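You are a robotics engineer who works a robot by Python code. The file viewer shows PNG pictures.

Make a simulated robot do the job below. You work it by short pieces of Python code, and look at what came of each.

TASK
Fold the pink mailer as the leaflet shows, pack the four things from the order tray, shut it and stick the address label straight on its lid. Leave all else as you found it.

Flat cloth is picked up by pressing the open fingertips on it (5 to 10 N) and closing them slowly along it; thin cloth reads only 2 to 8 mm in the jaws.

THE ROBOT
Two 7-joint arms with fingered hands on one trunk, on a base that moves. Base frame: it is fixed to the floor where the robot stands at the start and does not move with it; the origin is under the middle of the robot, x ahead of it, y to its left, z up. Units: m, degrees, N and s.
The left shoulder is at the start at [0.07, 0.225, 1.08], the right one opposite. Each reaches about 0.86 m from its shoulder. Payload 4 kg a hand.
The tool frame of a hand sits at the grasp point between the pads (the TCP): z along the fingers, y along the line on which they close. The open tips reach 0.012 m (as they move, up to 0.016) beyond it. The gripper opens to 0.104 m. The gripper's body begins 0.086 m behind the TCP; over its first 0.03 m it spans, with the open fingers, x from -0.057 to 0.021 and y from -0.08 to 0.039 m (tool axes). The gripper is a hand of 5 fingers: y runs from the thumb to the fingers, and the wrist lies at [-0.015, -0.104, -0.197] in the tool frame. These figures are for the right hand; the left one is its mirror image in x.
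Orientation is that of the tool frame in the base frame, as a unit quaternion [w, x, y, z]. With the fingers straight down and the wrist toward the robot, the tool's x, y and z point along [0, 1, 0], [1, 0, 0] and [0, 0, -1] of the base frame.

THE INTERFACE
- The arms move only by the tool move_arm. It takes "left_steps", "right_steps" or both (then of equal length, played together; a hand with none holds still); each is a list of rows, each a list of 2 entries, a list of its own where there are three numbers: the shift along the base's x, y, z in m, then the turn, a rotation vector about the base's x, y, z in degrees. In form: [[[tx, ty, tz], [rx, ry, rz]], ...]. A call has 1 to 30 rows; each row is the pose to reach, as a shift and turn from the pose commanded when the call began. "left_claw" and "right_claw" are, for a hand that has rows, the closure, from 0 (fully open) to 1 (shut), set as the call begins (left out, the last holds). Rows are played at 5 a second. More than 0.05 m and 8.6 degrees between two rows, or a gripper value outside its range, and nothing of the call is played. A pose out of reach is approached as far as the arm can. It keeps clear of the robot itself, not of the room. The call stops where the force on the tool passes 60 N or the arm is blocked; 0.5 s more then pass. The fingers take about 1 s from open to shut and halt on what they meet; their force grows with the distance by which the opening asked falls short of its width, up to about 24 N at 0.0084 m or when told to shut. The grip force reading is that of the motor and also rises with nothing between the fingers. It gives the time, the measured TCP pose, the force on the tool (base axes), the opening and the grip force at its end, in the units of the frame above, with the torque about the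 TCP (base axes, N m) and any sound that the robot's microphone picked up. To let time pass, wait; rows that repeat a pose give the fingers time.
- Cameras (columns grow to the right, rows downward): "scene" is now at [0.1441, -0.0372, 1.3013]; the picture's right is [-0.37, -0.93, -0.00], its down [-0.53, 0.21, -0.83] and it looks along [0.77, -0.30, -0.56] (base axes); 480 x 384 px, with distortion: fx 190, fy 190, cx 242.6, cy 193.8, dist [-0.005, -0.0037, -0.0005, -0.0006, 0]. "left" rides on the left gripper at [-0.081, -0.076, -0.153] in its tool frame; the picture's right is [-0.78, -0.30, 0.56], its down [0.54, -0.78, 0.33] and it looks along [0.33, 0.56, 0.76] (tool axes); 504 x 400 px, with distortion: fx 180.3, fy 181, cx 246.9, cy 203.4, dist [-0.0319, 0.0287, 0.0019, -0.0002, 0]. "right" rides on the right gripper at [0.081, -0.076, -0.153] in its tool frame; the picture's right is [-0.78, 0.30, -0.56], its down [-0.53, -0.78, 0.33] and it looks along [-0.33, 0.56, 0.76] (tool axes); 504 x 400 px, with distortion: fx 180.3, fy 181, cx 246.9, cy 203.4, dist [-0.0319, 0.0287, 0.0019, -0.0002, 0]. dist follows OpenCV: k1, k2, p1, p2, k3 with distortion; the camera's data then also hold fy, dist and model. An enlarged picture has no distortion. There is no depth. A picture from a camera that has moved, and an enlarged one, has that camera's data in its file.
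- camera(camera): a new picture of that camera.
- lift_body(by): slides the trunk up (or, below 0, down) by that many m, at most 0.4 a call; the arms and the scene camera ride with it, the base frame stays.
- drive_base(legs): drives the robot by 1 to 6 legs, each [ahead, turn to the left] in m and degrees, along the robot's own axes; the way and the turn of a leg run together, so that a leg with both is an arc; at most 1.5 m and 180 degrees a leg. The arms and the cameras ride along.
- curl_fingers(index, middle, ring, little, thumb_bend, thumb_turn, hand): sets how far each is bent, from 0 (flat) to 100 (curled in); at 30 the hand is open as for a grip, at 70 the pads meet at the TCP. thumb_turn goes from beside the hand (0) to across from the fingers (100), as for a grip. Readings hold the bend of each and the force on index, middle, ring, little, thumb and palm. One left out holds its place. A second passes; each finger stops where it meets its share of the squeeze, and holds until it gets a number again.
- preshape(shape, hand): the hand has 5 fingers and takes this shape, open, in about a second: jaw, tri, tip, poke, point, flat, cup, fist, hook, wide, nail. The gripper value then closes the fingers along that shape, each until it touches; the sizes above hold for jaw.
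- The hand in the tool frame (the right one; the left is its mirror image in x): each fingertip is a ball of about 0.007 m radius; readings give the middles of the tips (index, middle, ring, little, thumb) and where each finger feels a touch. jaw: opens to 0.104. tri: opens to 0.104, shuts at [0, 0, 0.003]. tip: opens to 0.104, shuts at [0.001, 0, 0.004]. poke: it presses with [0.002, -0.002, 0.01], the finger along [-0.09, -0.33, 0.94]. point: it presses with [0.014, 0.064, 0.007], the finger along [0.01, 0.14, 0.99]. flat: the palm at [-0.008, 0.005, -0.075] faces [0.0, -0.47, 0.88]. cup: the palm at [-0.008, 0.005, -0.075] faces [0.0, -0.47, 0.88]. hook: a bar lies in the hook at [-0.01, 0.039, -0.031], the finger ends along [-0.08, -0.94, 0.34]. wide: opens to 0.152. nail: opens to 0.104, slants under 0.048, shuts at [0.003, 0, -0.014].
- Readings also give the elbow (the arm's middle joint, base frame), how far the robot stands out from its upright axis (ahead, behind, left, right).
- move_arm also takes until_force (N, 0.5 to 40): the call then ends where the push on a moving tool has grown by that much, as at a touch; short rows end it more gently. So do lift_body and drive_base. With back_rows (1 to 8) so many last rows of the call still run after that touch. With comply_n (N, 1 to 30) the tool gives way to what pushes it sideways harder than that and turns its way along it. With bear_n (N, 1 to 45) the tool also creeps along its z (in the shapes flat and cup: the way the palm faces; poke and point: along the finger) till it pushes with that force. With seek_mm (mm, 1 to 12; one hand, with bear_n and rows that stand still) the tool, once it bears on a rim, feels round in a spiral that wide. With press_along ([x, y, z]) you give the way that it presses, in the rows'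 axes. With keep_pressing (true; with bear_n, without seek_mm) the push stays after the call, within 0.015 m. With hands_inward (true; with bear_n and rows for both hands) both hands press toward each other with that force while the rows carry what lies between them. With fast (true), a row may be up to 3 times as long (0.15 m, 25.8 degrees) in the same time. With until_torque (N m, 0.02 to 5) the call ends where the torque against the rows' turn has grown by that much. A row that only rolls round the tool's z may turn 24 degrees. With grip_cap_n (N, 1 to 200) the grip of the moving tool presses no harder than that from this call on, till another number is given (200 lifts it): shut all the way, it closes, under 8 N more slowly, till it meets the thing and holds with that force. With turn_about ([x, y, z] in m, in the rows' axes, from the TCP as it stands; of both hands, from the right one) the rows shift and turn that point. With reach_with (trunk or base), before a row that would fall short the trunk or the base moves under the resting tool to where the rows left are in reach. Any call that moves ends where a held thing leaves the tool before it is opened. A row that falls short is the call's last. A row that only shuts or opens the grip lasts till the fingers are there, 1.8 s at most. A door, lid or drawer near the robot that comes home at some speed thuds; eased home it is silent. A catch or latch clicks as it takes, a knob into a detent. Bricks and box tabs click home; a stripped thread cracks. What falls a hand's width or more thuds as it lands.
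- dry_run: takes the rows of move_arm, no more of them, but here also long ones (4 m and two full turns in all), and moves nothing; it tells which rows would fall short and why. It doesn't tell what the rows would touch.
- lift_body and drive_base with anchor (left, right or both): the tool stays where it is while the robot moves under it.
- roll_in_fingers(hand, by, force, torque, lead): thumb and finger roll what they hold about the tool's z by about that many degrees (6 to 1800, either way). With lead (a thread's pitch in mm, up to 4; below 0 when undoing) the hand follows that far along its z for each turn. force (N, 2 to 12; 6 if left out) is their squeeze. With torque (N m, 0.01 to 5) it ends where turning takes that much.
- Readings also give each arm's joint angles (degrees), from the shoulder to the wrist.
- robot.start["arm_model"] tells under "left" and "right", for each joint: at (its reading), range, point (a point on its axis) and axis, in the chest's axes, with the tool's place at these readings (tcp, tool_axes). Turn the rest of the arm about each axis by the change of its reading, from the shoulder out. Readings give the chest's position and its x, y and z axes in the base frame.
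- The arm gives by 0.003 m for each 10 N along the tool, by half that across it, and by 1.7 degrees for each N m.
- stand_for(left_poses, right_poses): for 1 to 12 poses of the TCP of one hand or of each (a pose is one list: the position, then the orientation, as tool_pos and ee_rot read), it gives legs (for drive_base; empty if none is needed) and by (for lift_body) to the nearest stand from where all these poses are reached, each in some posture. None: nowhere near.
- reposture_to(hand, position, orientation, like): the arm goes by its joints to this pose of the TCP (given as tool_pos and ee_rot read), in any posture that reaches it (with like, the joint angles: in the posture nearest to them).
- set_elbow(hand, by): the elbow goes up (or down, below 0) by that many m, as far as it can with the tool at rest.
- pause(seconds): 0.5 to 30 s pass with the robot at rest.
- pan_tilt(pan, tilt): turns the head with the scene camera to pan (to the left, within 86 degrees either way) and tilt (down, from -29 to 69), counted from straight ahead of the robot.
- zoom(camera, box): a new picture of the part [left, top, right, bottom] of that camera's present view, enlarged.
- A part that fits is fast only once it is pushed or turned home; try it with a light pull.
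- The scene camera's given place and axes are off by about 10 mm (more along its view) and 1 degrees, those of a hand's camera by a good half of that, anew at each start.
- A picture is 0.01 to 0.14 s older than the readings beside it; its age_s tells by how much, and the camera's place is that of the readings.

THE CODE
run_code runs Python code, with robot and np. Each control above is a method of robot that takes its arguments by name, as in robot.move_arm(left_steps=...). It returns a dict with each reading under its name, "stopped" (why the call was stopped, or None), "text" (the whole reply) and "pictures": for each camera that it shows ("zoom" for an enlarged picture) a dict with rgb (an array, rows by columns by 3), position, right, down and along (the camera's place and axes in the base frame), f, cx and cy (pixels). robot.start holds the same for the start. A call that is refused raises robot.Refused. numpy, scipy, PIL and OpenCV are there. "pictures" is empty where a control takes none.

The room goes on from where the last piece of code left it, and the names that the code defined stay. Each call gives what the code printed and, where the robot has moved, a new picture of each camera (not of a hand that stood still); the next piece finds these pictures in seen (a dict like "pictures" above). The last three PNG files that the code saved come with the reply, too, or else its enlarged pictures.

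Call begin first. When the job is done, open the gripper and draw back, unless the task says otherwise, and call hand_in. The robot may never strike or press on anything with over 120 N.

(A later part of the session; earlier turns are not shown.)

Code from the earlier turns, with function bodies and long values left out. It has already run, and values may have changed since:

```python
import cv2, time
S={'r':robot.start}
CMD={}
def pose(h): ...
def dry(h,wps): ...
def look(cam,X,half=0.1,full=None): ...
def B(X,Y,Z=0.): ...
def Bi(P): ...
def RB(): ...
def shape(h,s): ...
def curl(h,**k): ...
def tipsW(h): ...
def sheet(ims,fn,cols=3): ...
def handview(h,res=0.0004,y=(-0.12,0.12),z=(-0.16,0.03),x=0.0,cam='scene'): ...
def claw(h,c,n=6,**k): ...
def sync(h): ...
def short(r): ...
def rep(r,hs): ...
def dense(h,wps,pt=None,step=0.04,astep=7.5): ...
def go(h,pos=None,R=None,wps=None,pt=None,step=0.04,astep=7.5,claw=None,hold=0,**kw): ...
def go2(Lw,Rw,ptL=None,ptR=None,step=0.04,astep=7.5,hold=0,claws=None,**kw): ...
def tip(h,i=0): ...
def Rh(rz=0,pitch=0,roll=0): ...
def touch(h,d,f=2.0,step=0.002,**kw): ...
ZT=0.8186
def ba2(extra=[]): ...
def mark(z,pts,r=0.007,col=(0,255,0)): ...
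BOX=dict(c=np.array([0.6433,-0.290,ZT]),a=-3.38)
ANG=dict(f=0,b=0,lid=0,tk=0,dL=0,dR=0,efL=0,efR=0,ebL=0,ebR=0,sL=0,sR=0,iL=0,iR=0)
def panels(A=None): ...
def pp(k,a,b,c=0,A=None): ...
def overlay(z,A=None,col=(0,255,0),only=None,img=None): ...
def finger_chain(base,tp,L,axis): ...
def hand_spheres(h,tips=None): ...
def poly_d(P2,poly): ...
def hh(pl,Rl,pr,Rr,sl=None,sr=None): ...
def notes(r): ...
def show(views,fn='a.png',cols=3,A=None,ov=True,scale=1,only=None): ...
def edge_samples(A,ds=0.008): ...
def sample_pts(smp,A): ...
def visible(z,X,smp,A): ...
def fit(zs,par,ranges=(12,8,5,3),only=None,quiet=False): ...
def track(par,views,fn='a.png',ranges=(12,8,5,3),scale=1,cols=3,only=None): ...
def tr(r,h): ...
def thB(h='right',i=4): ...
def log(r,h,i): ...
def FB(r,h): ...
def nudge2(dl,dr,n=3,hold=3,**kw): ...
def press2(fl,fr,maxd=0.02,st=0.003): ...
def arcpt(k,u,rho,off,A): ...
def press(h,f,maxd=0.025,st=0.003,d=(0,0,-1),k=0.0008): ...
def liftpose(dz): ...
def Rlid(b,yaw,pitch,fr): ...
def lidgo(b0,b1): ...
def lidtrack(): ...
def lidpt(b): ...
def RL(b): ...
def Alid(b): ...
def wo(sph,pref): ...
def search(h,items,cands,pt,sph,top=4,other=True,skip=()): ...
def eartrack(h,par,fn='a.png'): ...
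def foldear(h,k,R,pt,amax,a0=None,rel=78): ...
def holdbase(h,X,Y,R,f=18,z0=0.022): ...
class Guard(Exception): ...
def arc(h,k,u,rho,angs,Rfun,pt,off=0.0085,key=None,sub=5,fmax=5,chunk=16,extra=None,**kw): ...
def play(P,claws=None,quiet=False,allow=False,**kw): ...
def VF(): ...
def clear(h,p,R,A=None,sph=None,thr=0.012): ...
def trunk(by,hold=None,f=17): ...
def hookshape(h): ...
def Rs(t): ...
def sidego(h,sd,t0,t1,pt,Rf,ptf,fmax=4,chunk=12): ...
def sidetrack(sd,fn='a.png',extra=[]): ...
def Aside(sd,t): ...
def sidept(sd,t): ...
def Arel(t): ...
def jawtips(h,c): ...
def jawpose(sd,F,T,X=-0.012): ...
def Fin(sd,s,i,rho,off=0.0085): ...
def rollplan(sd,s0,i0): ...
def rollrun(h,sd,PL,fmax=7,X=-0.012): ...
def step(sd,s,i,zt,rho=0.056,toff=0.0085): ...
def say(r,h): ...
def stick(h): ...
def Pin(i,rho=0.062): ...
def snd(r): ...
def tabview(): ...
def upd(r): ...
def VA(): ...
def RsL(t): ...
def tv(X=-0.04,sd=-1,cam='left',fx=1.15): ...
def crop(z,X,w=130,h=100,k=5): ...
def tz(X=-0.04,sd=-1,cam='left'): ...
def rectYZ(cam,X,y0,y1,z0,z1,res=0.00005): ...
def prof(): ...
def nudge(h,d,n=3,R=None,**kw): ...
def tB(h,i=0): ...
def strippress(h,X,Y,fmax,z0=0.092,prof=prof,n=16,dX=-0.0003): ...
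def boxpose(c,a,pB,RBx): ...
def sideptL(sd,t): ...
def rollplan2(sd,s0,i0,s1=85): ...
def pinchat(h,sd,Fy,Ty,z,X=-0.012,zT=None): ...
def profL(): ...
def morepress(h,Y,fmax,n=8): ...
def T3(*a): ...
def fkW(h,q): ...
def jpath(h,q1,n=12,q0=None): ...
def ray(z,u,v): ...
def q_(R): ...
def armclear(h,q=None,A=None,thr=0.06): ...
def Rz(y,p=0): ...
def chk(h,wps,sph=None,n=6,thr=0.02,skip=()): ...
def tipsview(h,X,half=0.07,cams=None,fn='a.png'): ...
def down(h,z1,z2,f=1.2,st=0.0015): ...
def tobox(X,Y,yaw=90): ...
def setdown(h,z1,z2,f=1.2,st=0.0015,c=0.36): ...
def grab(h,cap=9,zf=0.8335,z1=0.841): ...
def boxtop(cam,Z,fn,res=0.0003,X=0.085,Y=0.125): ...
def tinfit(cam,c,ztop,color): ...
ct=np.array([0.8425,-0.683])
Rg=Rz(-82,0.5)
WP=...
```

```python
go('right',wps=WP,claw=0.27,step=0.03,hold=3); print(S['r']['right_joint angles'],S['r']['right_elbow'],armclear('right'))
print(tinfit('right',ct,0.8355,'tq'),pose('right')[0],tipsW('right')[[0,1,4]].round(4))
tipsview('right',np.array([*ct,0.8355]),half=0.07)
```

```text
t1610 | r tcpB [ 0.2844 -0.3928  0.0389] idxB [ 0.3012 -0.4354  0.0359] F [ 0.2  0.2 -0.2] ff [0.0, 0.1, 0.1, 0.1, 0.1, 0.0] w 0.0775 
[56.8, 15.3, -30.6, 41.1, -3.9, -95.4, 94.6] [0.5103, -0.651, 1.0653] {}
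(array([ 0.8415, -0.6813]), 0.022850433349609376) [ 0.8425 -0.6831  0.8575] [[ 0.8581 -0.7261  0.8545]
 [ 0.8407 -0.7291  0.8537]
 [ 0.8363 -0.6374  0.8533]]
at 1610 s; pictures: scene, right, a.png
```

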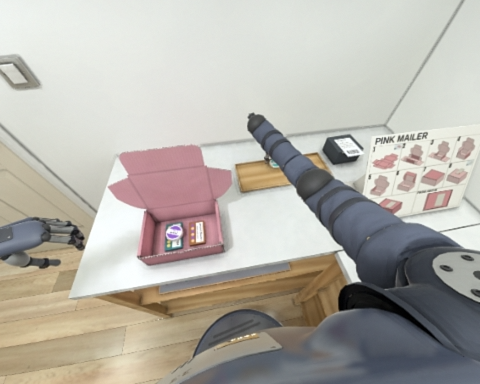

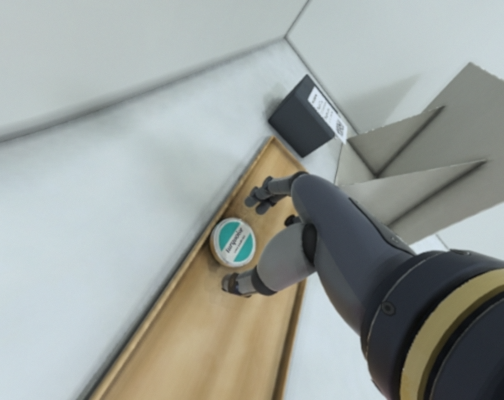

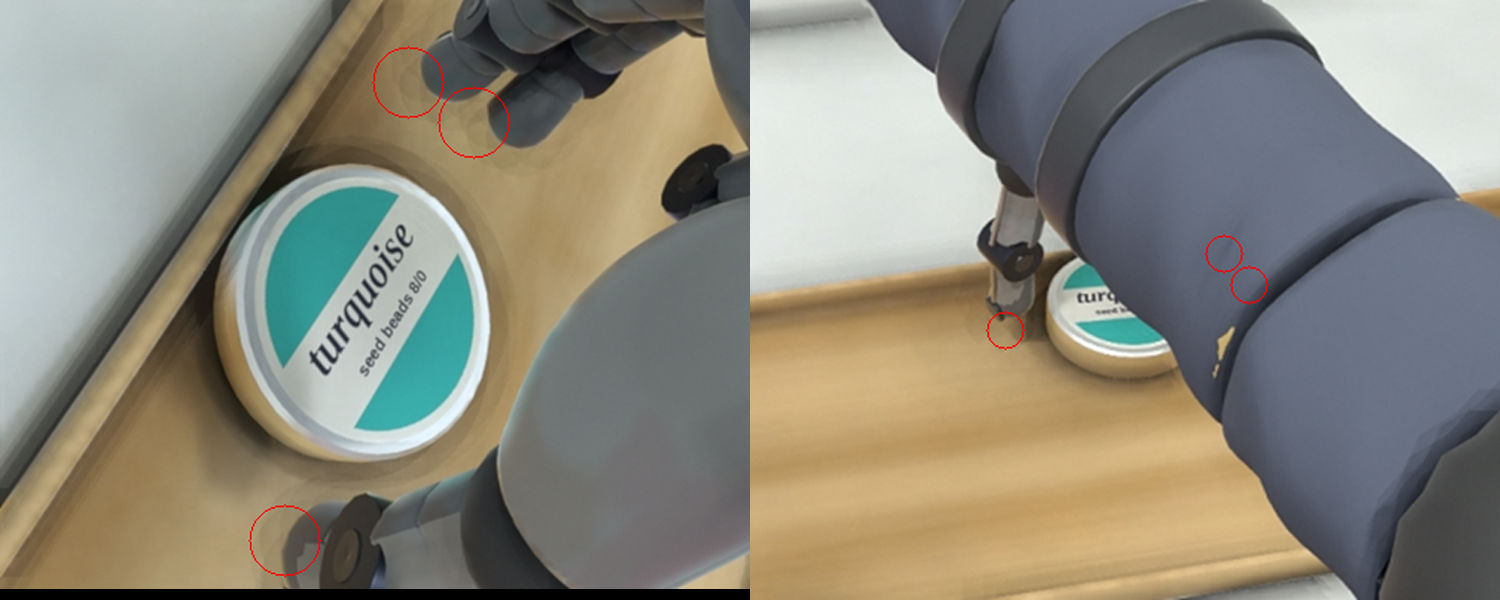

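```python
LV1=look('right',np.array([0.81,-1.0,0.88]),0.09)
go('right',CMD['right'][0]+[-0.001,0.0008,-0.006],step=0.004,hold=2,quiet=True)
grab('right',cap=9,zf=0.8335)
print(S['r']['right_fingertips'])
z=look('right',pose('right')[0],0.07)
sheet([cv2.resize(z['rgb'],None,fx=1.7,fy=1.7,interpolation=cv2.INTER_CUBIC),cv2.resize(LV1['rgb'],None,fx=1.7,fy=1.7,interpolation=cv2.INTER_CUBIC)],'a.png',2)
```

```text
down z 0.835 [0.8424, -0.6824, 0.8353] [0.5, -1.1, 1.6] [0.0, 0.7, 0.0, 0.0, 0.0, 0.0]
right claw 1.0 w 0.047 [54.0, 55.0, 100.0, 100.0, 50.0, 100.0] [0.0088, 0.0268, 0.0038] [-0.0003, -0.0369, 0.0026] [4.7, 4.6, 0.0, 0.1, 9.7, 0.0] [0.2, -0.2, 0.6]
   >> right_touch: [[0.007, 0.0227, 0.0038], [-0.0068, 0.0221, 0.0047], -, -, [-0.0012, -0.0315, 0.003]]
t1622 | r tcpB [ 0.283  -0.3937  0.0477] idxB [ 0.2962 -0.4187  0.0442] F [-0.2 -0.3 -0.5] ff [4.7, 4.6, 0.1, 0.0, 9.2, 0.0] w 0.0470 
   >> right_touch: [[0.0072, 0.0231, 0.0041], [-0.0071, 0.0221, 0.0042], -, -, [0.0007, -0.0325, 0.0027]]
[[0.0088, 0.0268, 0.0038], [-0.0087, 0.0271, 0.0035], [-0.0245, -0.0057, -0.0657], [-0.0371, -0.0062, -0.0706], [-0.0003, -0.0369, 0.0026]]
at 1622 s; pictures: scene, right, a.png
```

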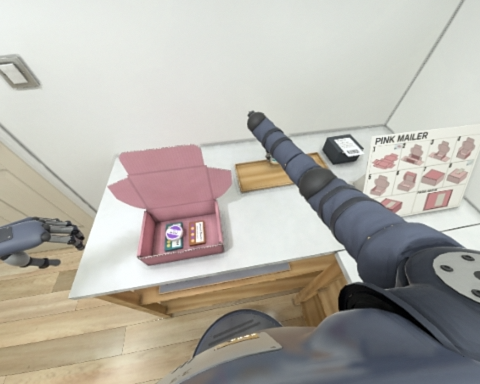

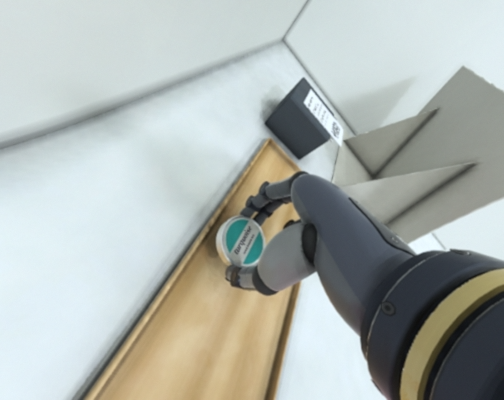

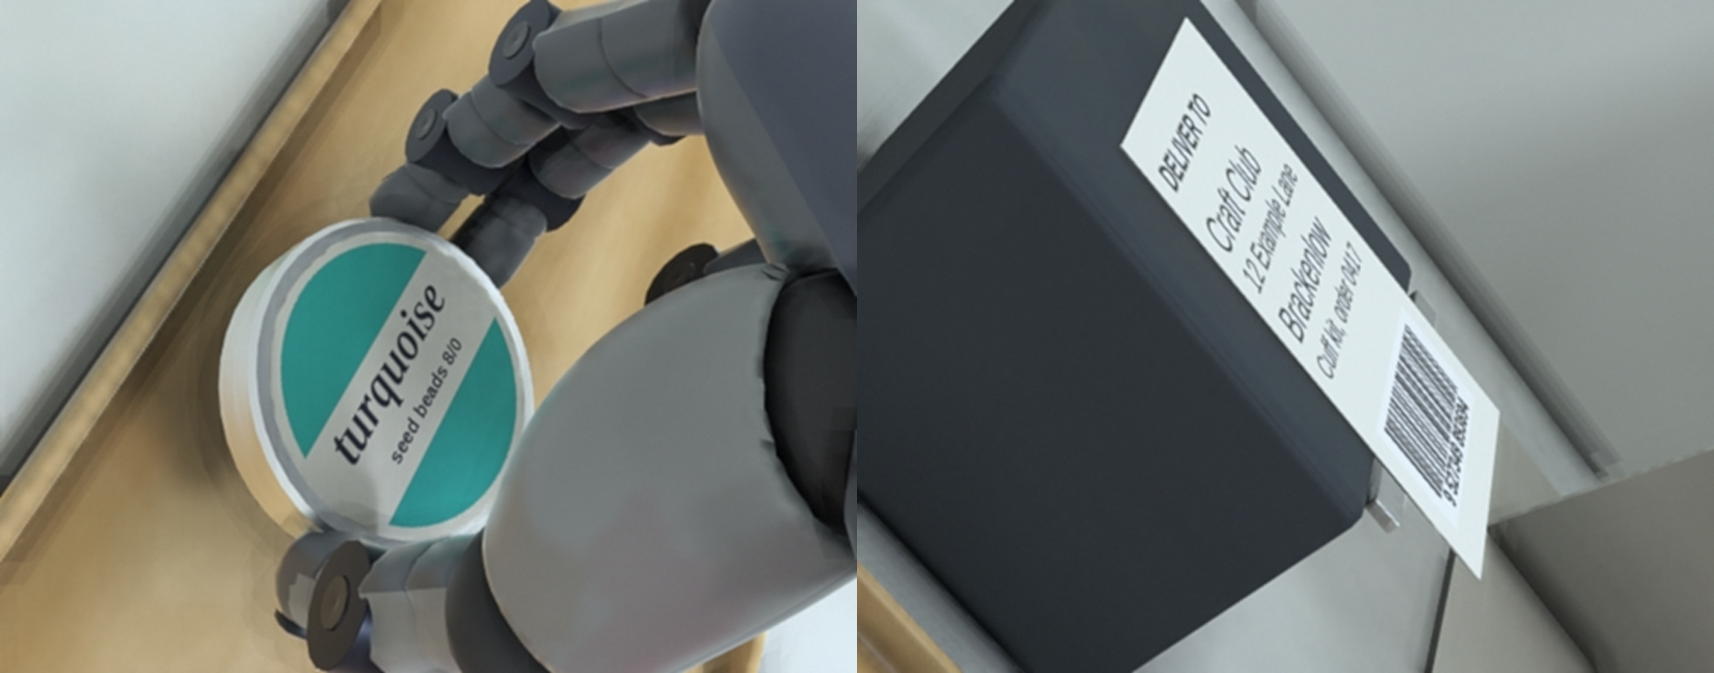

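```python
go('right',wps=[(np.array([0.82,-0.68,0.90]),Rz(-70)),(np.array([0.79,-0.67,0.93]),Rz(-35))],step=0.025,quiet=True)
tobox(0.003,-0.037)
go('right',B(0.003,-0.037,0.10),Rh(90,0.5),step=0.01,quiet=True)
setdown('right',ZT+0.033,ZT+0.022,c=0.41,f=0.9)
print(tB('right',0),tB('right',1),tB('right',4))
nudge('right',[0,-0.001,0.02],n=4,quiet=True)
go('right',B(-0.005,-0.04,0.13),Rh(90,0),step=0.02,quiet=True)
go('right',B(-0.03,-0.17,0.16),Rh(80,5),step=0.03,hold=2)
zs=track(['x','y','a','f','b','lid','dL','dR','tk'],[('scene',B(0.0,0,0.1),0.3),('left',B(0,-0.03,0.05),0.2),('right',B(0.0,0,0.05),0.2)],fn='b.png'); print(BOX)
boxtop('scene',0.027,'a.png');
```

```text
t1630 | r tcpB [-0.0014 -0.0383  0.1305] idxB [-0.01   -0.0114  0.1266] F [ 0.4  0.3 -0.5] ff [4.7, 4.7, 0.0, 0.0, 9.0, 0.1] w 0.0469 
   >> right_touch: [[0.0072, 0.0233, 0.0039], [-0.0072, 0.0218, 0.0041], -, -, [-0.0006, -0.0323, 0.0036]]
[46.2, 21.4, -50.4, 108.1, 63.6, -81.3, -15.4] {'tk': (59, 'fore')}
set z 0.8456 [0.5716, -0.3177, 0.8474] [0.3, 0.2, 3.7]
right claw 0.41 w 0.0626 [46.0, 46.0, 95.0, 96.0, 46.0, 100.0] [0.0086, 0.0375, 0.004] [0.0003, -0.0402, 0.0031] [0.0, 0.0, 0.0, 0.0, 0.2, 0.0] [-0.3, -0.4, 0.5]
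[-0.0064  0.0013  0.0238] [0.0111 0.0018 0.0236] [ 0.0022 -0.0764  0.0241]
t1644 | r tcpB [-0.0289 -0.1686  0.161 ] idxB [-0.0309 -0.13    0.1602] F [-0.2 -0.2  0.7] ff [0.1, 0.1, 0.1, 0.1, 0.1, 0.0] w 0.0626 
fit n=813 med=0.60px {'x': 570.0, 'y': -281.9, 'a': -1.5, 'f': 88.3, 'b': 88.1, 'lid': -2.9, 'dL': -1.7, 'dR': -0.4, 'tk': 1.5}
{'c': array([ 0.57  , -0.2819,  0.8186]), 'a': -1.4524075343521803}
at 1644 s; pictures: scene, right, b.png, a.png
```

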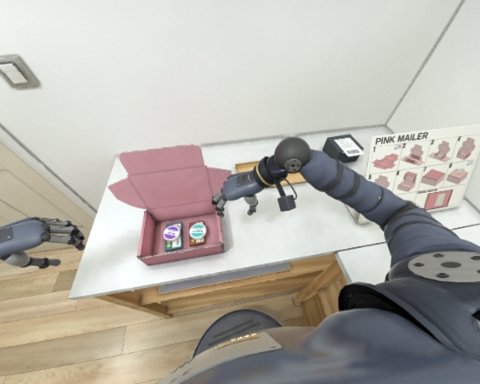

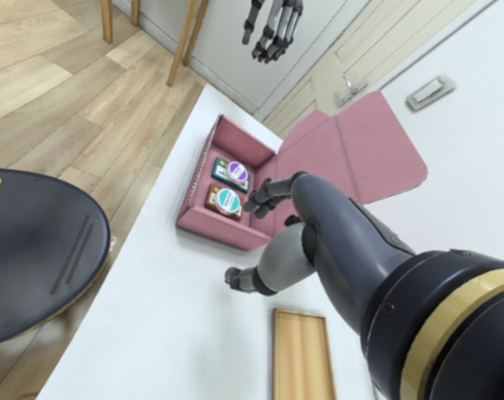

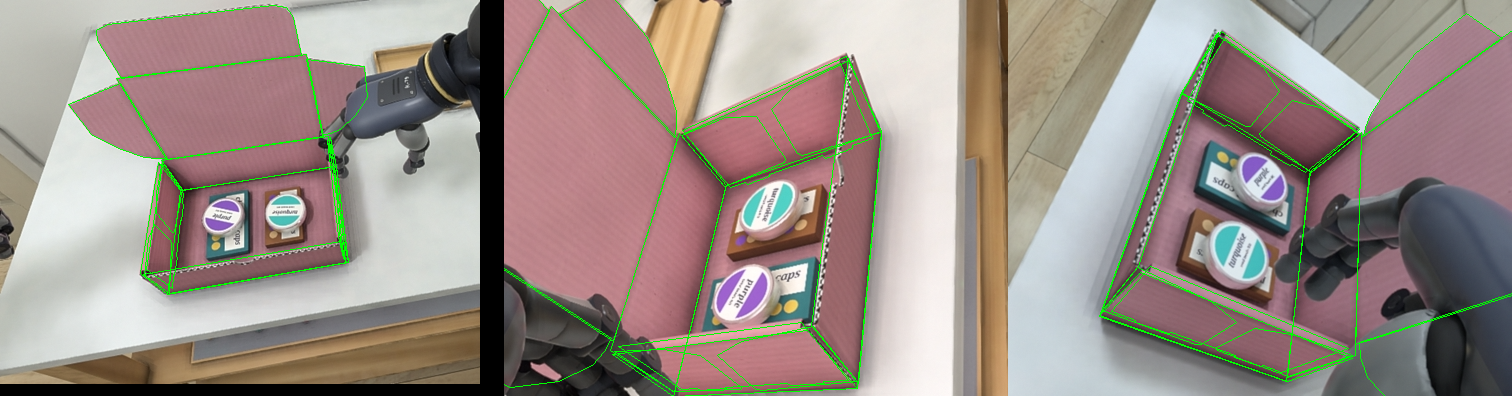

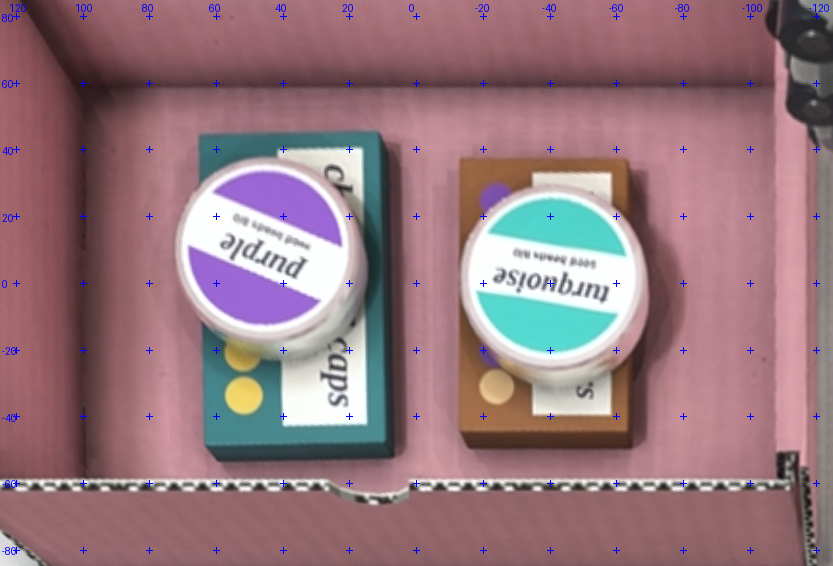

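```python
shape('right','jaw')
MID=np.array([0,0,0.0035])
def Rtk(a): return Rh(8,np.interp(a,[0,95],[15,84]))
def Ptk(a): return pp('tk',-0.04,0.054,0,{'tk':a})
pl,Rl=B(-0.02,0.1145,0.052),Rh(-90,0); spl=hand_spheres('left',jawtips('left',0.95)); spr=hand_spheres('right',jawtips('right',1.0))
print(clear('left',pl,Rl,sph=hand_spheres('left',jawtips('left',0.65)),thr=0.02))
for a in(0,20,45,70,95):
    R=Rtk(a); p=Ptk(a)-R.apply(MID); print(a,p.round(3),clear('right',p,R,{'tk':a},wo(wo(wo(wo(spr,'idx2'),'mid2'),'th2'),'rng2'),0.012),hh(pl,Rl,p,R,spl,spr))
WP=[(B(-0.02,-0.16,0.25),Rh(45,15)),(B(0.03,-0.07,0.34),Rtk(0)),(Ptk(0)+[0,0,0.05],Rtk(0))]+[(Ptk(a),Rtk(a)) for a in(0,20,45,70,95)]
chk('right',WP[:3],sph=hand_spheres('right',jawtips('right',0.6))); dry('right',WP)
dry('left',[(pl+[0,0,0.07],Rl),(pl,Rl)])
```

```text
right jaw [32.0, 31.0, 36.0, 44.0, 35.0, 97.0] [[0.0059, 0.0565, 0.0034], [-0.0108, 0.0575, 0.0039], [-0.0267, 0.0513, 0.0021], [-0.0432, 0.0447, -0.0129], [-0.0002, -0.0597, 0.0027]] 0.0955
{'efL': (13, 'th2-'), 'sL': (13, 'th2-'), 'iL': (16, 'idx2-')}
0 [ 0.665 -0.324  1.104] {'tk': (2, 'lit2-')} (183, 'palm', 'th2')
20 [ 0.646 -0.324  1.102] {'tk': (4, 'lit2-')} (176, 'palm', 'th2')
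45 [ 0.624 -0.324  1.09 ] {'tk': (5, 'lit2-')} (159, 'cam', 'cam')
70 [ 0.61  -0.323  1.071] {'tk': (5, 'lit2-')} (134, 'cam', 'cam')
95 [ 0.604 -0.323  1.047] {'tk': (4, 'lit2-')} (96, 'palm', 'cam')
[ 0.546 -0.441  1.069] [  29.   12.  -11.  141.   39. -112.    9.] {'IK': (-12, '')}
[ 0.598 -0.353  1.159] [  92.   21.  -72.  124.   48. -112.   89.] {'IK': (-9, '')}
[ 0.666 -0.324  1.15 ] [  91.   19.  -75.  110.   43. -102.   81.] {}
right hand would fall short: row 1 (row 1: joint 4 at its end (1 is at the shoulder); short by 0.011 m and 5.0 degrees; another posture of the arm reaches the last pose; with reach_with the robot looks for a place from which the rows are in reach)
right fingertips at the last pose, as now bent (base frame): [[0.615, -0.317, 1.104], [0.618, -0.334, 1.104], [0.616, -0.35, 1.105], [0.601, -0.368, 1.101], [0.603, -0.324, 0.987]]
every row is in reach
left fingertips at the last pose, as now bent (base frame): [[0.545, -0.194, 0.867], [0.562, -0.194, 0.867], [0.578, -0.195, 0.87], [0.594, -0.197, 0.883], [0.552, -0.137, 0.868]]
at 1648 s; pictures: scene, right
```

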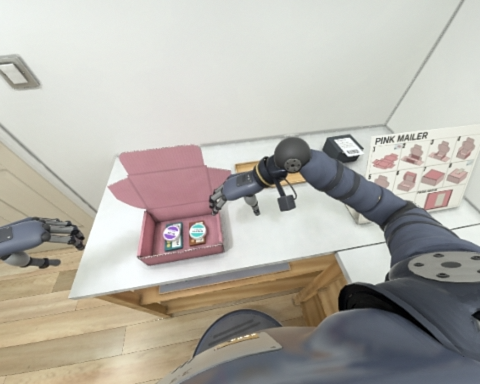

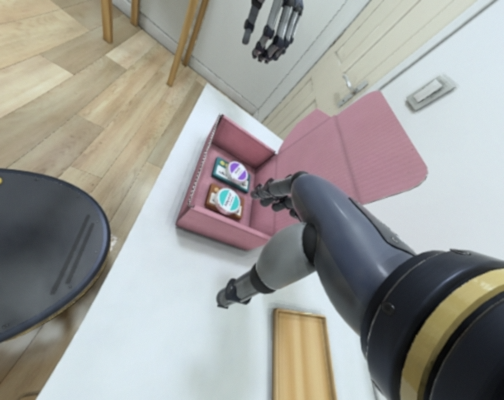

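```python
trunk(0.1)
def holdwall(h,X=-0.02,f=8,z=0.052):
    sg=1 if h=='left' else -1; R=Rh(-90*sg,0)
    go(h,wps=[(B(X,sg*0.1165,0.125),R)],claw=0.65,step=0.03,hold=2,quiet=True)
    go(h,B(X,sg*0.1165,z),R,step=0.012,hold=2,quiet=True)
    claw(h,0.86,n=4,grip_cap_n=200); claw(h,0.93,n=3); claw(h,1.0,n=4)
    if f: press(h,f,maxd=0.01,st=0.002)
holdwall('left')
def Rtk(a): return Rh(0,np.interp(a,[0,95],[18,84]))
WP=[(B(-0.0,-0.17,0.24),Rh(55,15)),(B(0.04,-0.09,0.335),Rh(15,18)),(Ptk(0)+[-0.005,0,0.05],Rtk(0))]+[(Ptk(a),Rtk(a)) for a in(0,20,45,70,95)]
chk('right',WP[:3],sph=hand_spheres('right',jawtips('right',0.6))); dry('right',WP)
zs=track(['x','y','a','b','lid','tk'],[('scene',B(0.0,0,0.13),0.3),('right',B(0.03,0,0.1),0.25)],fn='a.png'); print(BOX)
```

```text
chest [0.1231, -0.3996, 1.3247] [105.3, 82.2, -135.1, 111.3, -45.4, 33.2, 103.3] [20.6, 45.7, -38.5, 122.6, 64.4, -64.1, -21.9]
left claw 0.86 w 0.0145 [64.0, 64.0, 65.0, 64.0, 64.0, 100.0] [-0.0063, 0.0149, 0.0037] [0.0007, -0.0157, 0.0029] [0.0, 0.0, 0.0, 0.0, 0.1, 0.0] [0.4, 1.5, -0.1]
left claw 0.93 w 0.0093 [69.0, 67.0, 68.0, 69.0, 67.0, 100.0] [-0.0049, 0.0104, 0.0034] [-0.0003, -0.011, 0.0019] [1.8, 0.8, 1.6, 1.1, 4.8, 0.1] [-0.3, 0.3, 0.7]
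   >> left_touch: [[-0.0061, 0.0056, 0.0034], [0.0107, 0.0048, 0.0037], [0.0268, 0.0037, 0.0002], [0.043, 0.0044, -0.012], [-0.0003, -0.0051, 0.0024]]
left claw 1.0 w 0.0061 [69.0, 68.0, 69.0, 70.0, 67.0, 100.0] [-0.0055, 0.0099, 0.0028] [-0.0016, -0.0093, 0.0021] [10.5, 5.4, 2.8, 1.3, 20.1, 0.0] [-0.5, 0.5, 0.2]
   >> left_touch: [[-0.0057, 0.0047, 0.0026], [0.0101, 0.0049, 0.0049], [0.0276, 0.0037, -0.0008], [0.0423, 0.0044, -0.0115], [-0.0008, -0.0042, 0.0015]]
t1665 | l tcpB [-0.0201  0.1156  0.0501] idxB [-0.0257  0.1069  0.0467] F [-1.3  2.1 11.2] ff [11.0, 5.9, 2.9, 1.2, 23.0, 0.0] w 0.0061 
   >> left_touch: [[-0.0058, 0.0051, 0.0033], [0.0101, 0.0049, 0.0034], [0.0269, 0.0049, -0.0004], [0.0417, 0.0041, -0.0121], [-0.0006, -0.0053, 0.0019]]
[ 0.566 -0.452  1.059] [ 16.  44. -27. 134.  47. -65.   7.] {}
[ 0.608 -0.373  1.154] [  39.   11.  -44.  131.   -0. -109.   42.] {}
[ 0.661 -0.324  1.15 ] [  45.    0.  -49.  111.  -13. -110.   51.] {}
every row is in reach
right fingertips at the last pose, as now bent (base frame): [[0.619, -0.317, 1.105], [0.62, -0.334, 1.104], [0.616, -0.35, 1.106], [0.598, -0.366, 1.102], [0.606, -0.322, 0.987]]
fit n=539 med=0.55px {'x': 573.4, 'y': -282.0, 'a': 0.1, 'b': 88.0, 'lid': -2.9, 'tk': 2.2}
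{'c': array([ 0.5734, -0.282 ,  0.8186]), 'a': 0.1452637325106642}
at 1668 s; pictures: scene, left, a.png
```

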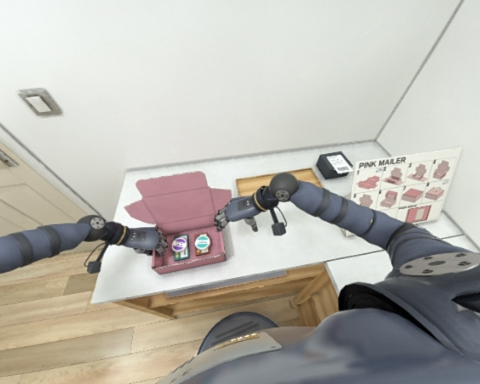

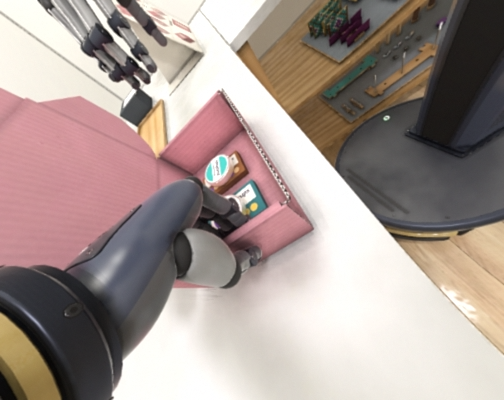

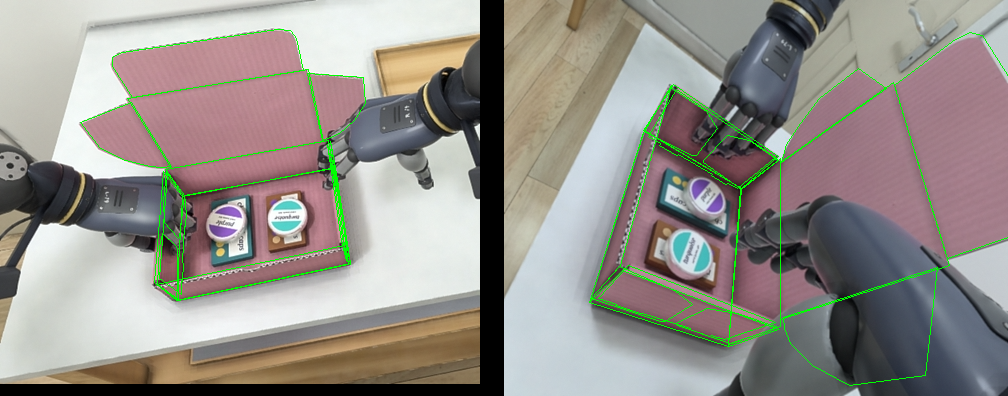

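```python
WP=[(B(-0.0,-0.17,0.24),Rh(55,15)),(B(0.04,-0.09,0.335),Rh(15,18)),(Ptk(2)+[-0.003,0,0.05],Rtk(0))]
go('right',wps=WP,claw=0.6,step=0.03,hold=3); print(S['r']['right_joint angles'])
zs=track(['lid','tk'],[('scene',B(0.08,0,0.22),0.2),('right',B(0.09,0.02,0.25),0.14)],fn='b.png')
a0=ANG['tk']
go('right',Ptk(a0),Rtk(0),pt=MID,step=0.01,hold=3)
z=look('right',Ptk(a0),0.08); sheet([z['rgb'],look('scene',Ptk(a0),0.1)['rgb']],'a.png',2)
```

```text
t1674 | r tcpB [ 0.0949 -0.0414  0.3317] idxB [ 0.1232 -0.0357  0.3367] F [ 0.1 -0.  -0. ] ff [0.0, 0.1, 0.0, 0.0, 0.0, 0.1] w 0.0418 
   >> left_touch: [[-0.0063, 0.0048, 0.0031], [0.0115, 0.0045, 0.0029], [0.0269, 0.0047, -0.0017], [0.0421, 0.0034, -0.0119], [-0.0007, -0.0053, 0.0017]]
[48.0, 2.8, -50.8, 110.9, -7.9, -109.3, 53.4]
fit n=290 med=1.00px {'lid': -3.5, 'tk': 3.0}
t1676 | r tcpB [ 0.0962 -0.0388  0.285 ] idxB [ 0.1245 -0.0331  0.29  ] F [-0.1 -0.2 -0.1] ff [0.0, 0.0, 0.0, 0.0, 0.0, 0.0] w 0.0418 
   >> left_touch: [[-0.0067, 0.0048, 0.0025], [0.0106, 0.0046, 0.0038], [0.0264, 0.0046, -0.0011], [0.0422, 0.0028, -0.0123], [-0.0009, -0.0052, 0.0017]]
at 1676 s; pictures: scene, right, b.png, a.png
```

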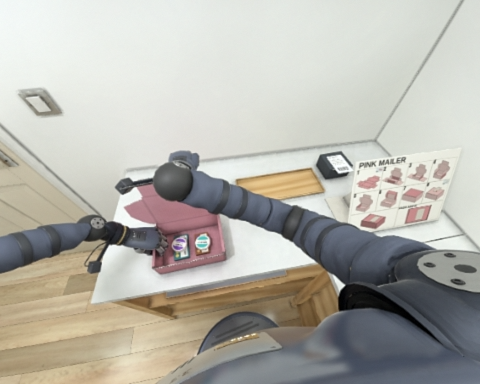

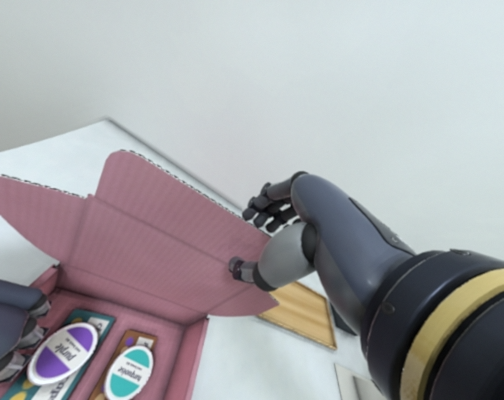

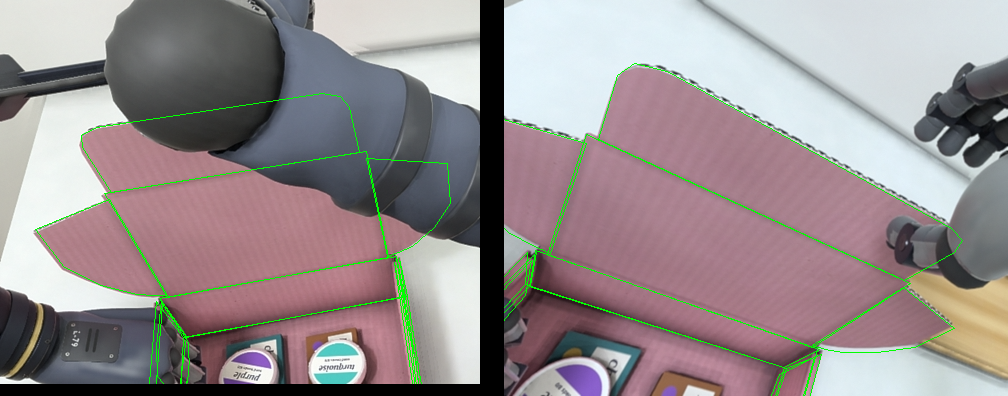

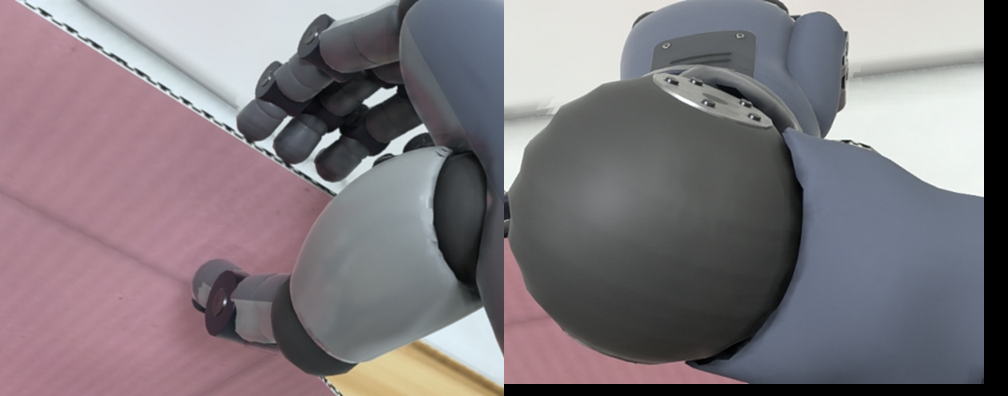

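```python
def Ptk(a): return pp('tk',-0.04,0.051,0,{'tk':a})
go('right',Ptk(a0),Rtk(0),pt=MID,step=0.003,hold=2,quiet=True)
claw('right',0.88,n=4,grip_cap_n=200); claw('right',1.0,n=5)
def foldtk(a0,a1,fmax=15,ch=12):
    ts=np.linspace(a0,a1,int(np.ceil(abs(a1-a0)/ch))+1)
    for a,b in zip(ts[:-1],ts[1:]):
        r=go('right',wps=[(Ptk(t),Rtk(t)) for t in np.linspace(a,b,5)[1:]],pt=MID,hold=3,quiet=True); F=FB(r,'right'); ANG['tk']=b
        print(round(b),F.round(1),r['right_finger forces'],r['right_ft_torque'],'L',FB(r,'left').round(1))
        if np.linalg.norm(F)>fmax: raise Guard('force')
foldtk(a0,50)
zs=track(['b','lid','tk'],[('scene',B(0.06,0,0.18),0.22),('right',B(0.08,0.04,0.2),0.16),('left',B(0.08,0,0.18),0.2)],fn='a.png')
```

```text
right claw 0.88 w 0.0123 [65.0, 65.0, 65.0, 65.0, 65.0, 100.0] [0.0057, 0.0125, 0.0047] [-0.0002, -0.0136, 0.0029] [0.0, 0.0, 0.2, 0.1, 0.1, 0.0] [0.2, 0.0, 0.9]
   >> left_touch: [[-0.0069, 0.0047, 0.0028], [0.0114, 0.0041, 0.0023], [0.0267, 0.0037, -0.0003], [0.042, 0.0031, -0.0123], [-0.0004, -0.005, 0.0022]]
right claw 1.0 w 0.0001 [71.0, 71.0, 70.0, 70.0, 69.0, 100.0] [0.0034, 0.004, 0.0032] [-0.0004, -0.0083, 0.0028] [11.9, 3.8, 5.4, 2.1, 23.7, 0.0] [0.3, 1.5, -0.7]
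   >> left_touch: [[-0.0034, 0.0052, 0.0029], [0.0111, 0.0049, 0.003], [0.0267, 0.0041, -0.0009], [0.0429, 0.0023, -0.0129], [0.0, -0.0049, 0.0019]]
   >> right_touch: [[0.0026, 0.0008, 0.002], [-0.0105, -0.0003, 0.0006], [-0.0268, 0.0001, -0.0005], [-0.0427, 0.0045, -0.0143], [-0.0005, -0.0036, 0.0043]]
15 [-0.8 -0.2  0. ] [12.1, 3.1, 5.5, 3.4, 25.4, 0.1] [-0.03, 0.21, 0.28] L [-1.3 -0.4 10. ]
26 [-1.3 -2.1  3. ] [11.3, 3.2, 6.9, 4.1, 25.6, 0.0] [-0.13, 0.21, 0.28] L [-0.7  0.2  9.8]
38 [-1.4 -0.9  5.4] [8.5, 3.2, 8.9, 5.2, 24.8, 0.0] [-0.23, 0.21, 0.34] L [-0.8 -0.2  9.8]
50 [-1.7 -2.2  7.7] [8.4, 3.5, 9.1, 4.1, 21.8, 0.1] [-0.31, 0.14, 0.28] L [-0.5  0.6  9. ]
fit n=455 med=1.00px {'b': 86.3, 'lid': 2.7, 'tk': 40.2}
at 1687 s; pictures: scene, right, a.png
```

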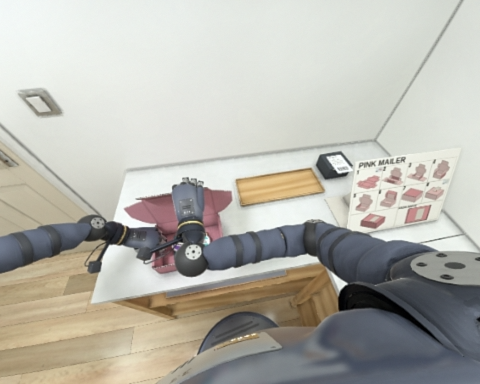

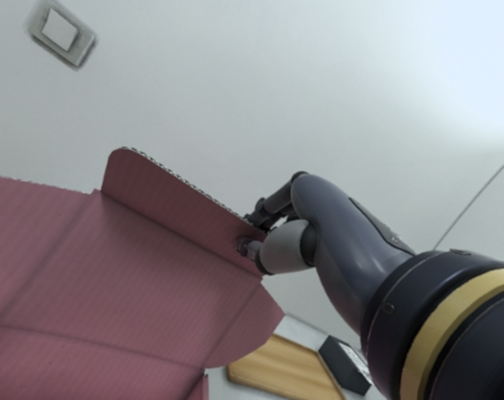

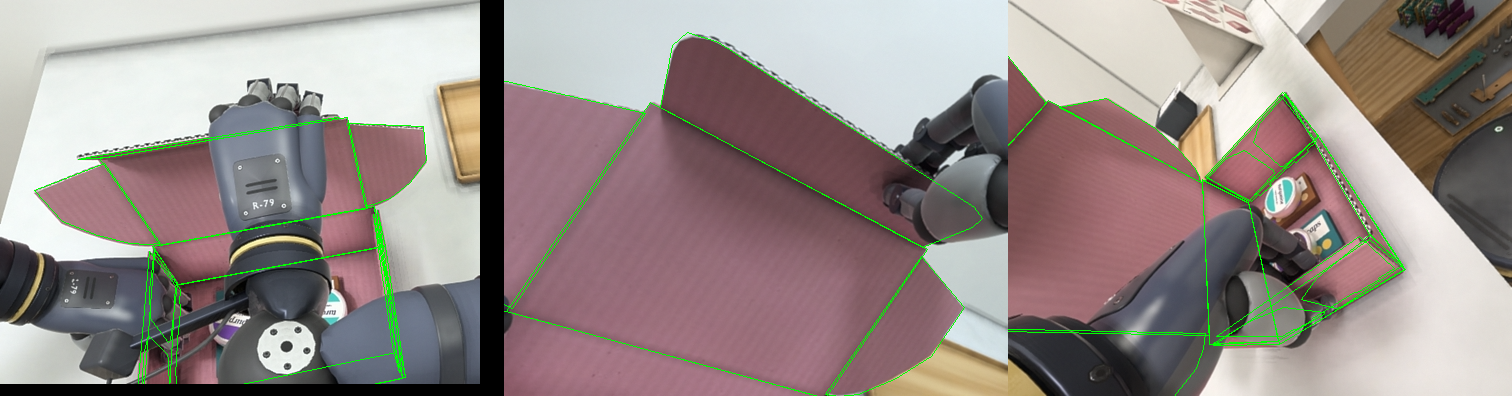

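```python
ANG.update(b=88,lid=-3.5)
foldtk(50,98)
ANG.update(lid=0,tk=92)
zs=track(['b','lid','tk'],[('scene',B(0.06,0,0.18),0.22),('right',B(0.08,0.04,0.2),0.16),('left',B(0.08,0,0.18),0.2)],fn='a.png')
```

```text
62 [-1.3 -2.   6.6] [9.0, 4.2, 9.1, 2.0, 20.5, 0.1] [-0.26, 0.06, 0.22] L [-0.7  0.4  8.9]
74 [-0.9 -2.1  5.5] [9.9, 4.6, 7.0, 1.4, 18.8, 0.1] [-0.2, 0.01, 0.14] L [-0.5  0.6  9.5]
86 [-1.1 -2.   4.8] [11.0, 5.3, 4.6, 1.1, 18.0, 0.0] [-0.17, 0.01, 0.09] L [0.3 0.3 9.7]
98 [-0.9 -1.8  4.7] [12.1, 6.3, 3.2, 1.2, 17.9, 0.0] [-0.13, -0.03, 0.07] L [0.6 0.5 9.6]
fit n=525 med=1.00px {'b': 86.6, 'lid': -0.2, 'tk': 97.3}
at 1694 s; pictures: scene, right, a.png
```

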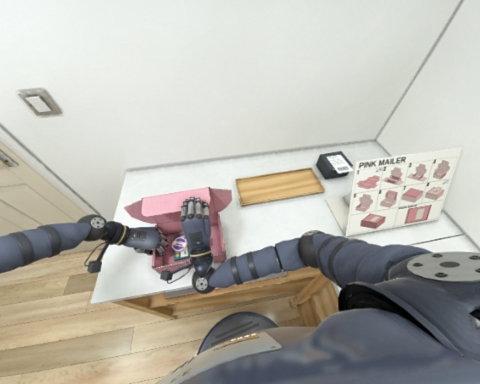

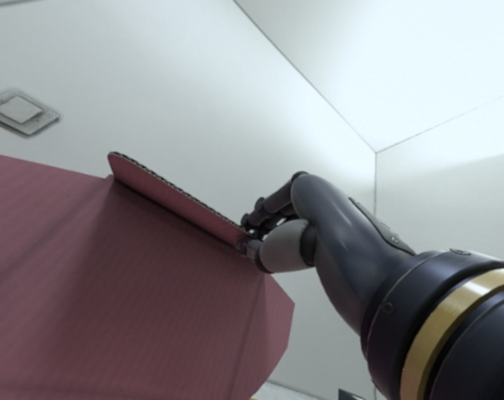

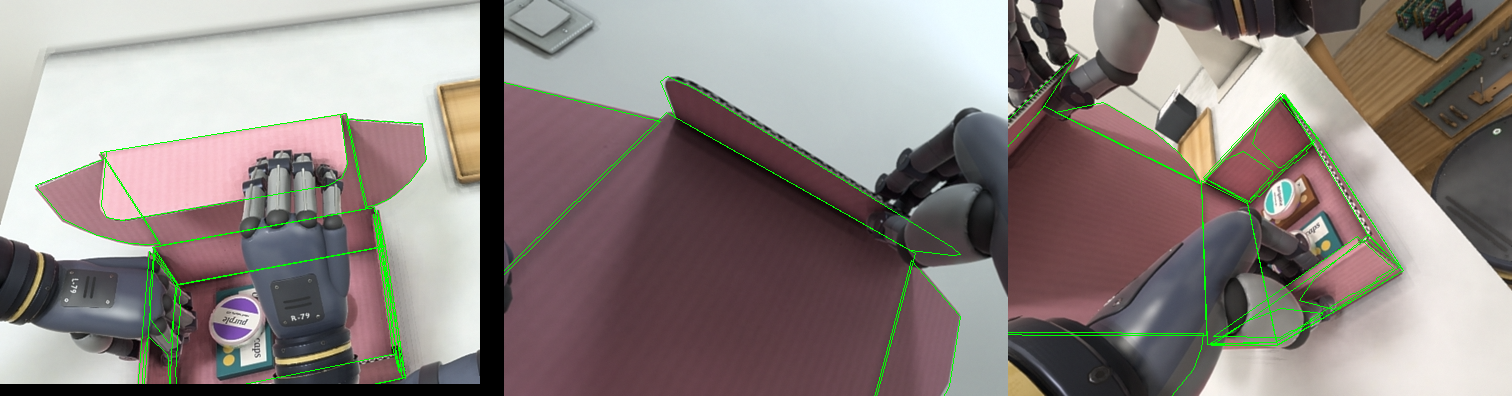

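```python
ANG.update(b=88,lid=-3.5)
foldtk(98,66,ch=16)
claw('right',0.6,n=5)
p,R=CMD['right']; go('right',p+R.apply([0,0,-0.05]),R,step=0.012,hold=2,quiet=True)
ANG.update(tk=65)
zs=track(['x','y','a','b','lid','tk'],[('scene',B(0.04,0,0.14),0.26),('right',B(0.08,0.04,0.2),0.18),('left',B(0.08,0,0.18),0.2)],fn='a.png')
```

```text
82 [ 0.3 -1.9  1.5] [10.4, 5.5, 2.6, 2.1, 19.2, 0.0] [-0.17, 0.01, 0.03] L [-0.1  0.3  9.9]
66 [ 0.2 -1.   0.2] [9.2, 4.5, 2.6, 3.8, 21.6, 0.1] [-0.23, 0.09, 0.04] L [0.1 0.  9.7]
right claw 0.6 w 0.0409 [54.0, 54.0, 54.0, 54.0, 55.0, 100.0] [0.0054, 0.0287, 0.0032] [-0.0006, -0.0284, 0.0031] [0.1, 0.0, 0.0, 0.0, 0.1, 0.0] [0.3, 1.2, 0.2]
   >> left_touch: [[-0.0061, 0.0053, 0.0028], [0.0114, 0.0042, 0.004], [0.0267, 0.0033, 0.0004], [0.0427, 0.0026, -0.0127], [-0.0005, -0.005, 0.0022]]
fit n=560 med=0.74px {'x': 576.6, 'y': -282.6, 'a': 1.2, 'b': 87.3, 'lid': -0.5, 'tk': 64.1}
at 1702 s; pictures: scene, right, a.png
```

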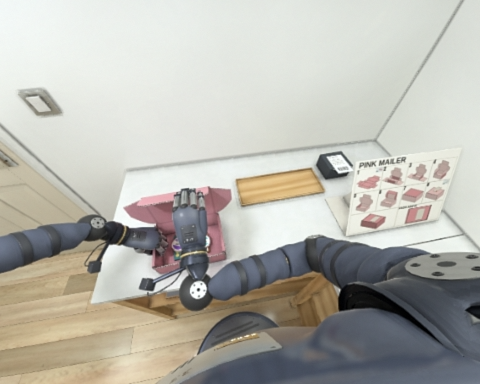

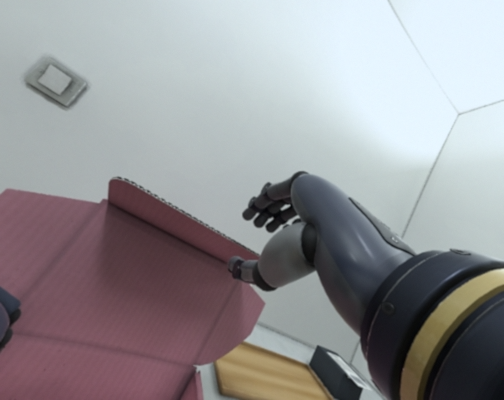

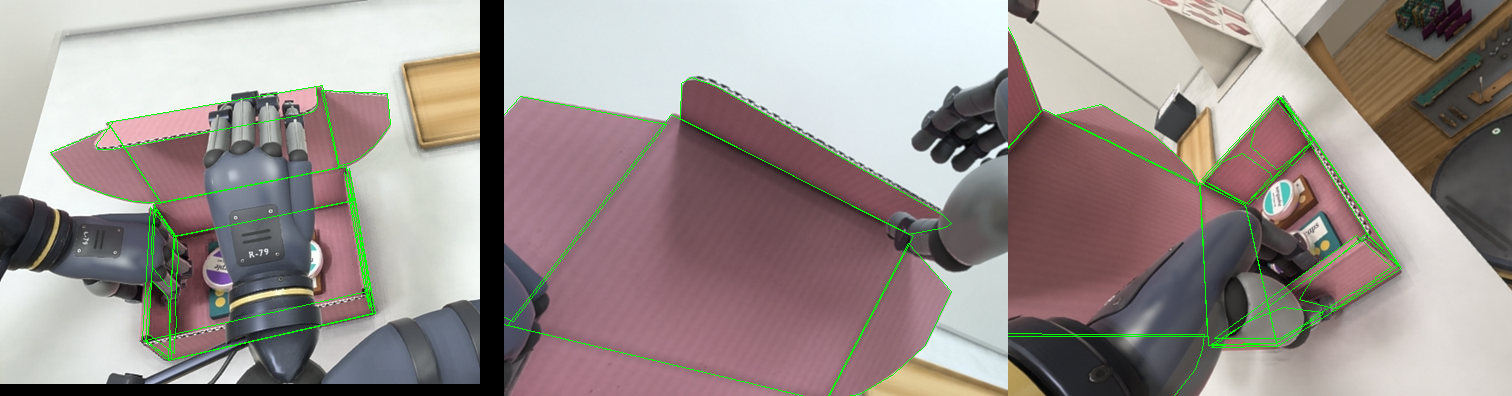

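```python
WP=[(B(-0.04,-0.12,0.26),Rh(30,45)),(B(0.0,-0.27,0.19),Rh(80,15))]
chk('right',WP)
go('right',wps=WP,step=0.03,hold=2); print(S['r']['right_joint angles'],S['r']['right_elbow'])
stick('right')
ptR=np.array(S['r']['right_fingertips'][0])
sph=hand_spheres('right'); sp=wo(sph,'idx2')
def Rdr(a): return Rh(np.interp(a,[0,40,95],[97,92,85]),10)
for a in(-8,0,20,45,70,95):
    R=Rdr(a); p=pp('dR',0.062,0.048,-0.0085,{'dR':a})-R.apply(ptR); print(a,p.round(3),clear('right',p,R,{'dR':a},sp,0.015))
P0=pp('dR',0.062,0.048,-0.022)
WP=[(P0+RB().apply([-0.0,-0.05,0.01]),Rdr(0)),(P0,Rdr(0))]+[(pp('dR',0.062,0.048,-0.0085,{'dR':a}),Rdr(a)) for a in(0,45,95)]
chk('right',[(P-R.apply(ptR),R) for P,R in WP[:2]]); dry('right',[(P-R.apply(ptR),R) for P,R in WP])
```

```text
[ 0.539 -0.403  1.079] [ -7.  34. -40. 141. -30. -42.  48.] {'IK': (-6, '')}
[ 0.582 -0.553  1.009] [ 10.  54. -15. 112.  95. -65. -52.] {'IK': (-3, '')}
t1706 | r tcpB [-0.0004 -0.2692  0.1901] idxB [-0.0007 -0.2402  0.1945] F [ 0.2 -0.3 -0.2] ff [0.0, 0.1, 0.0, 0.0, 0.0, 0.0] w 0.0409 
   >> left_touch: [[-0.0052, 0.0048, 0.0037], [0.0108, 0.0056, 0.0045], [0.0274, 0.0044, 0.0006], [0.0427, 0.0034, -0.0118], [0.0008, -0.0048, 0.0023]]
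[110.6, 65.2, -145.8, 111.5, -15.8, 23.1, 81.8] [0.4072, -0.8836, 1.3649]
right point [28.0, 96.0, 98.0, 97.0, 97.0, 59.0] [[0.014, 0.063, -0.0014], [-0.0085, -0.008, -0.0519], [-0.0244, -0.0107, -0.0602], [-0.0361, -0.0096, -0.0622], [0.019, 0.0326, -0.0269]] 0.096
right [1.0, 100.0, 100.0, 100.0, 99.0, 86.0] [0.0121, 0.0954, -0.0231]
-8 [ 0.705 -0.521  0.92 ] {'dR': (-1, 'idx1-')}
0 [ 0.698 -0.522  0.92 ] {'dR': (0, 'idx1-')}
20 [ 0.678 -0.524  0.921] {'dR': (4, 'idx1-')}
45 [ 0.653 -0.517  0.922] {'dR': (7, 'idx1-')}
70 [ 0.633 -0.503  0.923] {'dR': (9, 'idx1-')}
95 [ 0.622 -0.483  0.923] {'dR': (10, 'idx1-')}
[ 0.713 -0.572  0.929] [  86.   40. -131.   60.   -9.   57.   66.] {'dR': (17, 'idx2-')}
[ 0.712 -0.522  0.919] [  85.   35. -131.   61.   -8.   52.   68.] {'dR': (14, 'idx2-')}
every row is in reach
right fingertips at the last pose, as now bent (base frame): [[0.616, -0.393, 0.962], [0.63, -0.501, 0.978], [0.646, -0.506, 0.982], [0.658, -0.507, 0.987], [0.605, -0.457, 0.954]]
at 1708 s; pictures: scene, right
```

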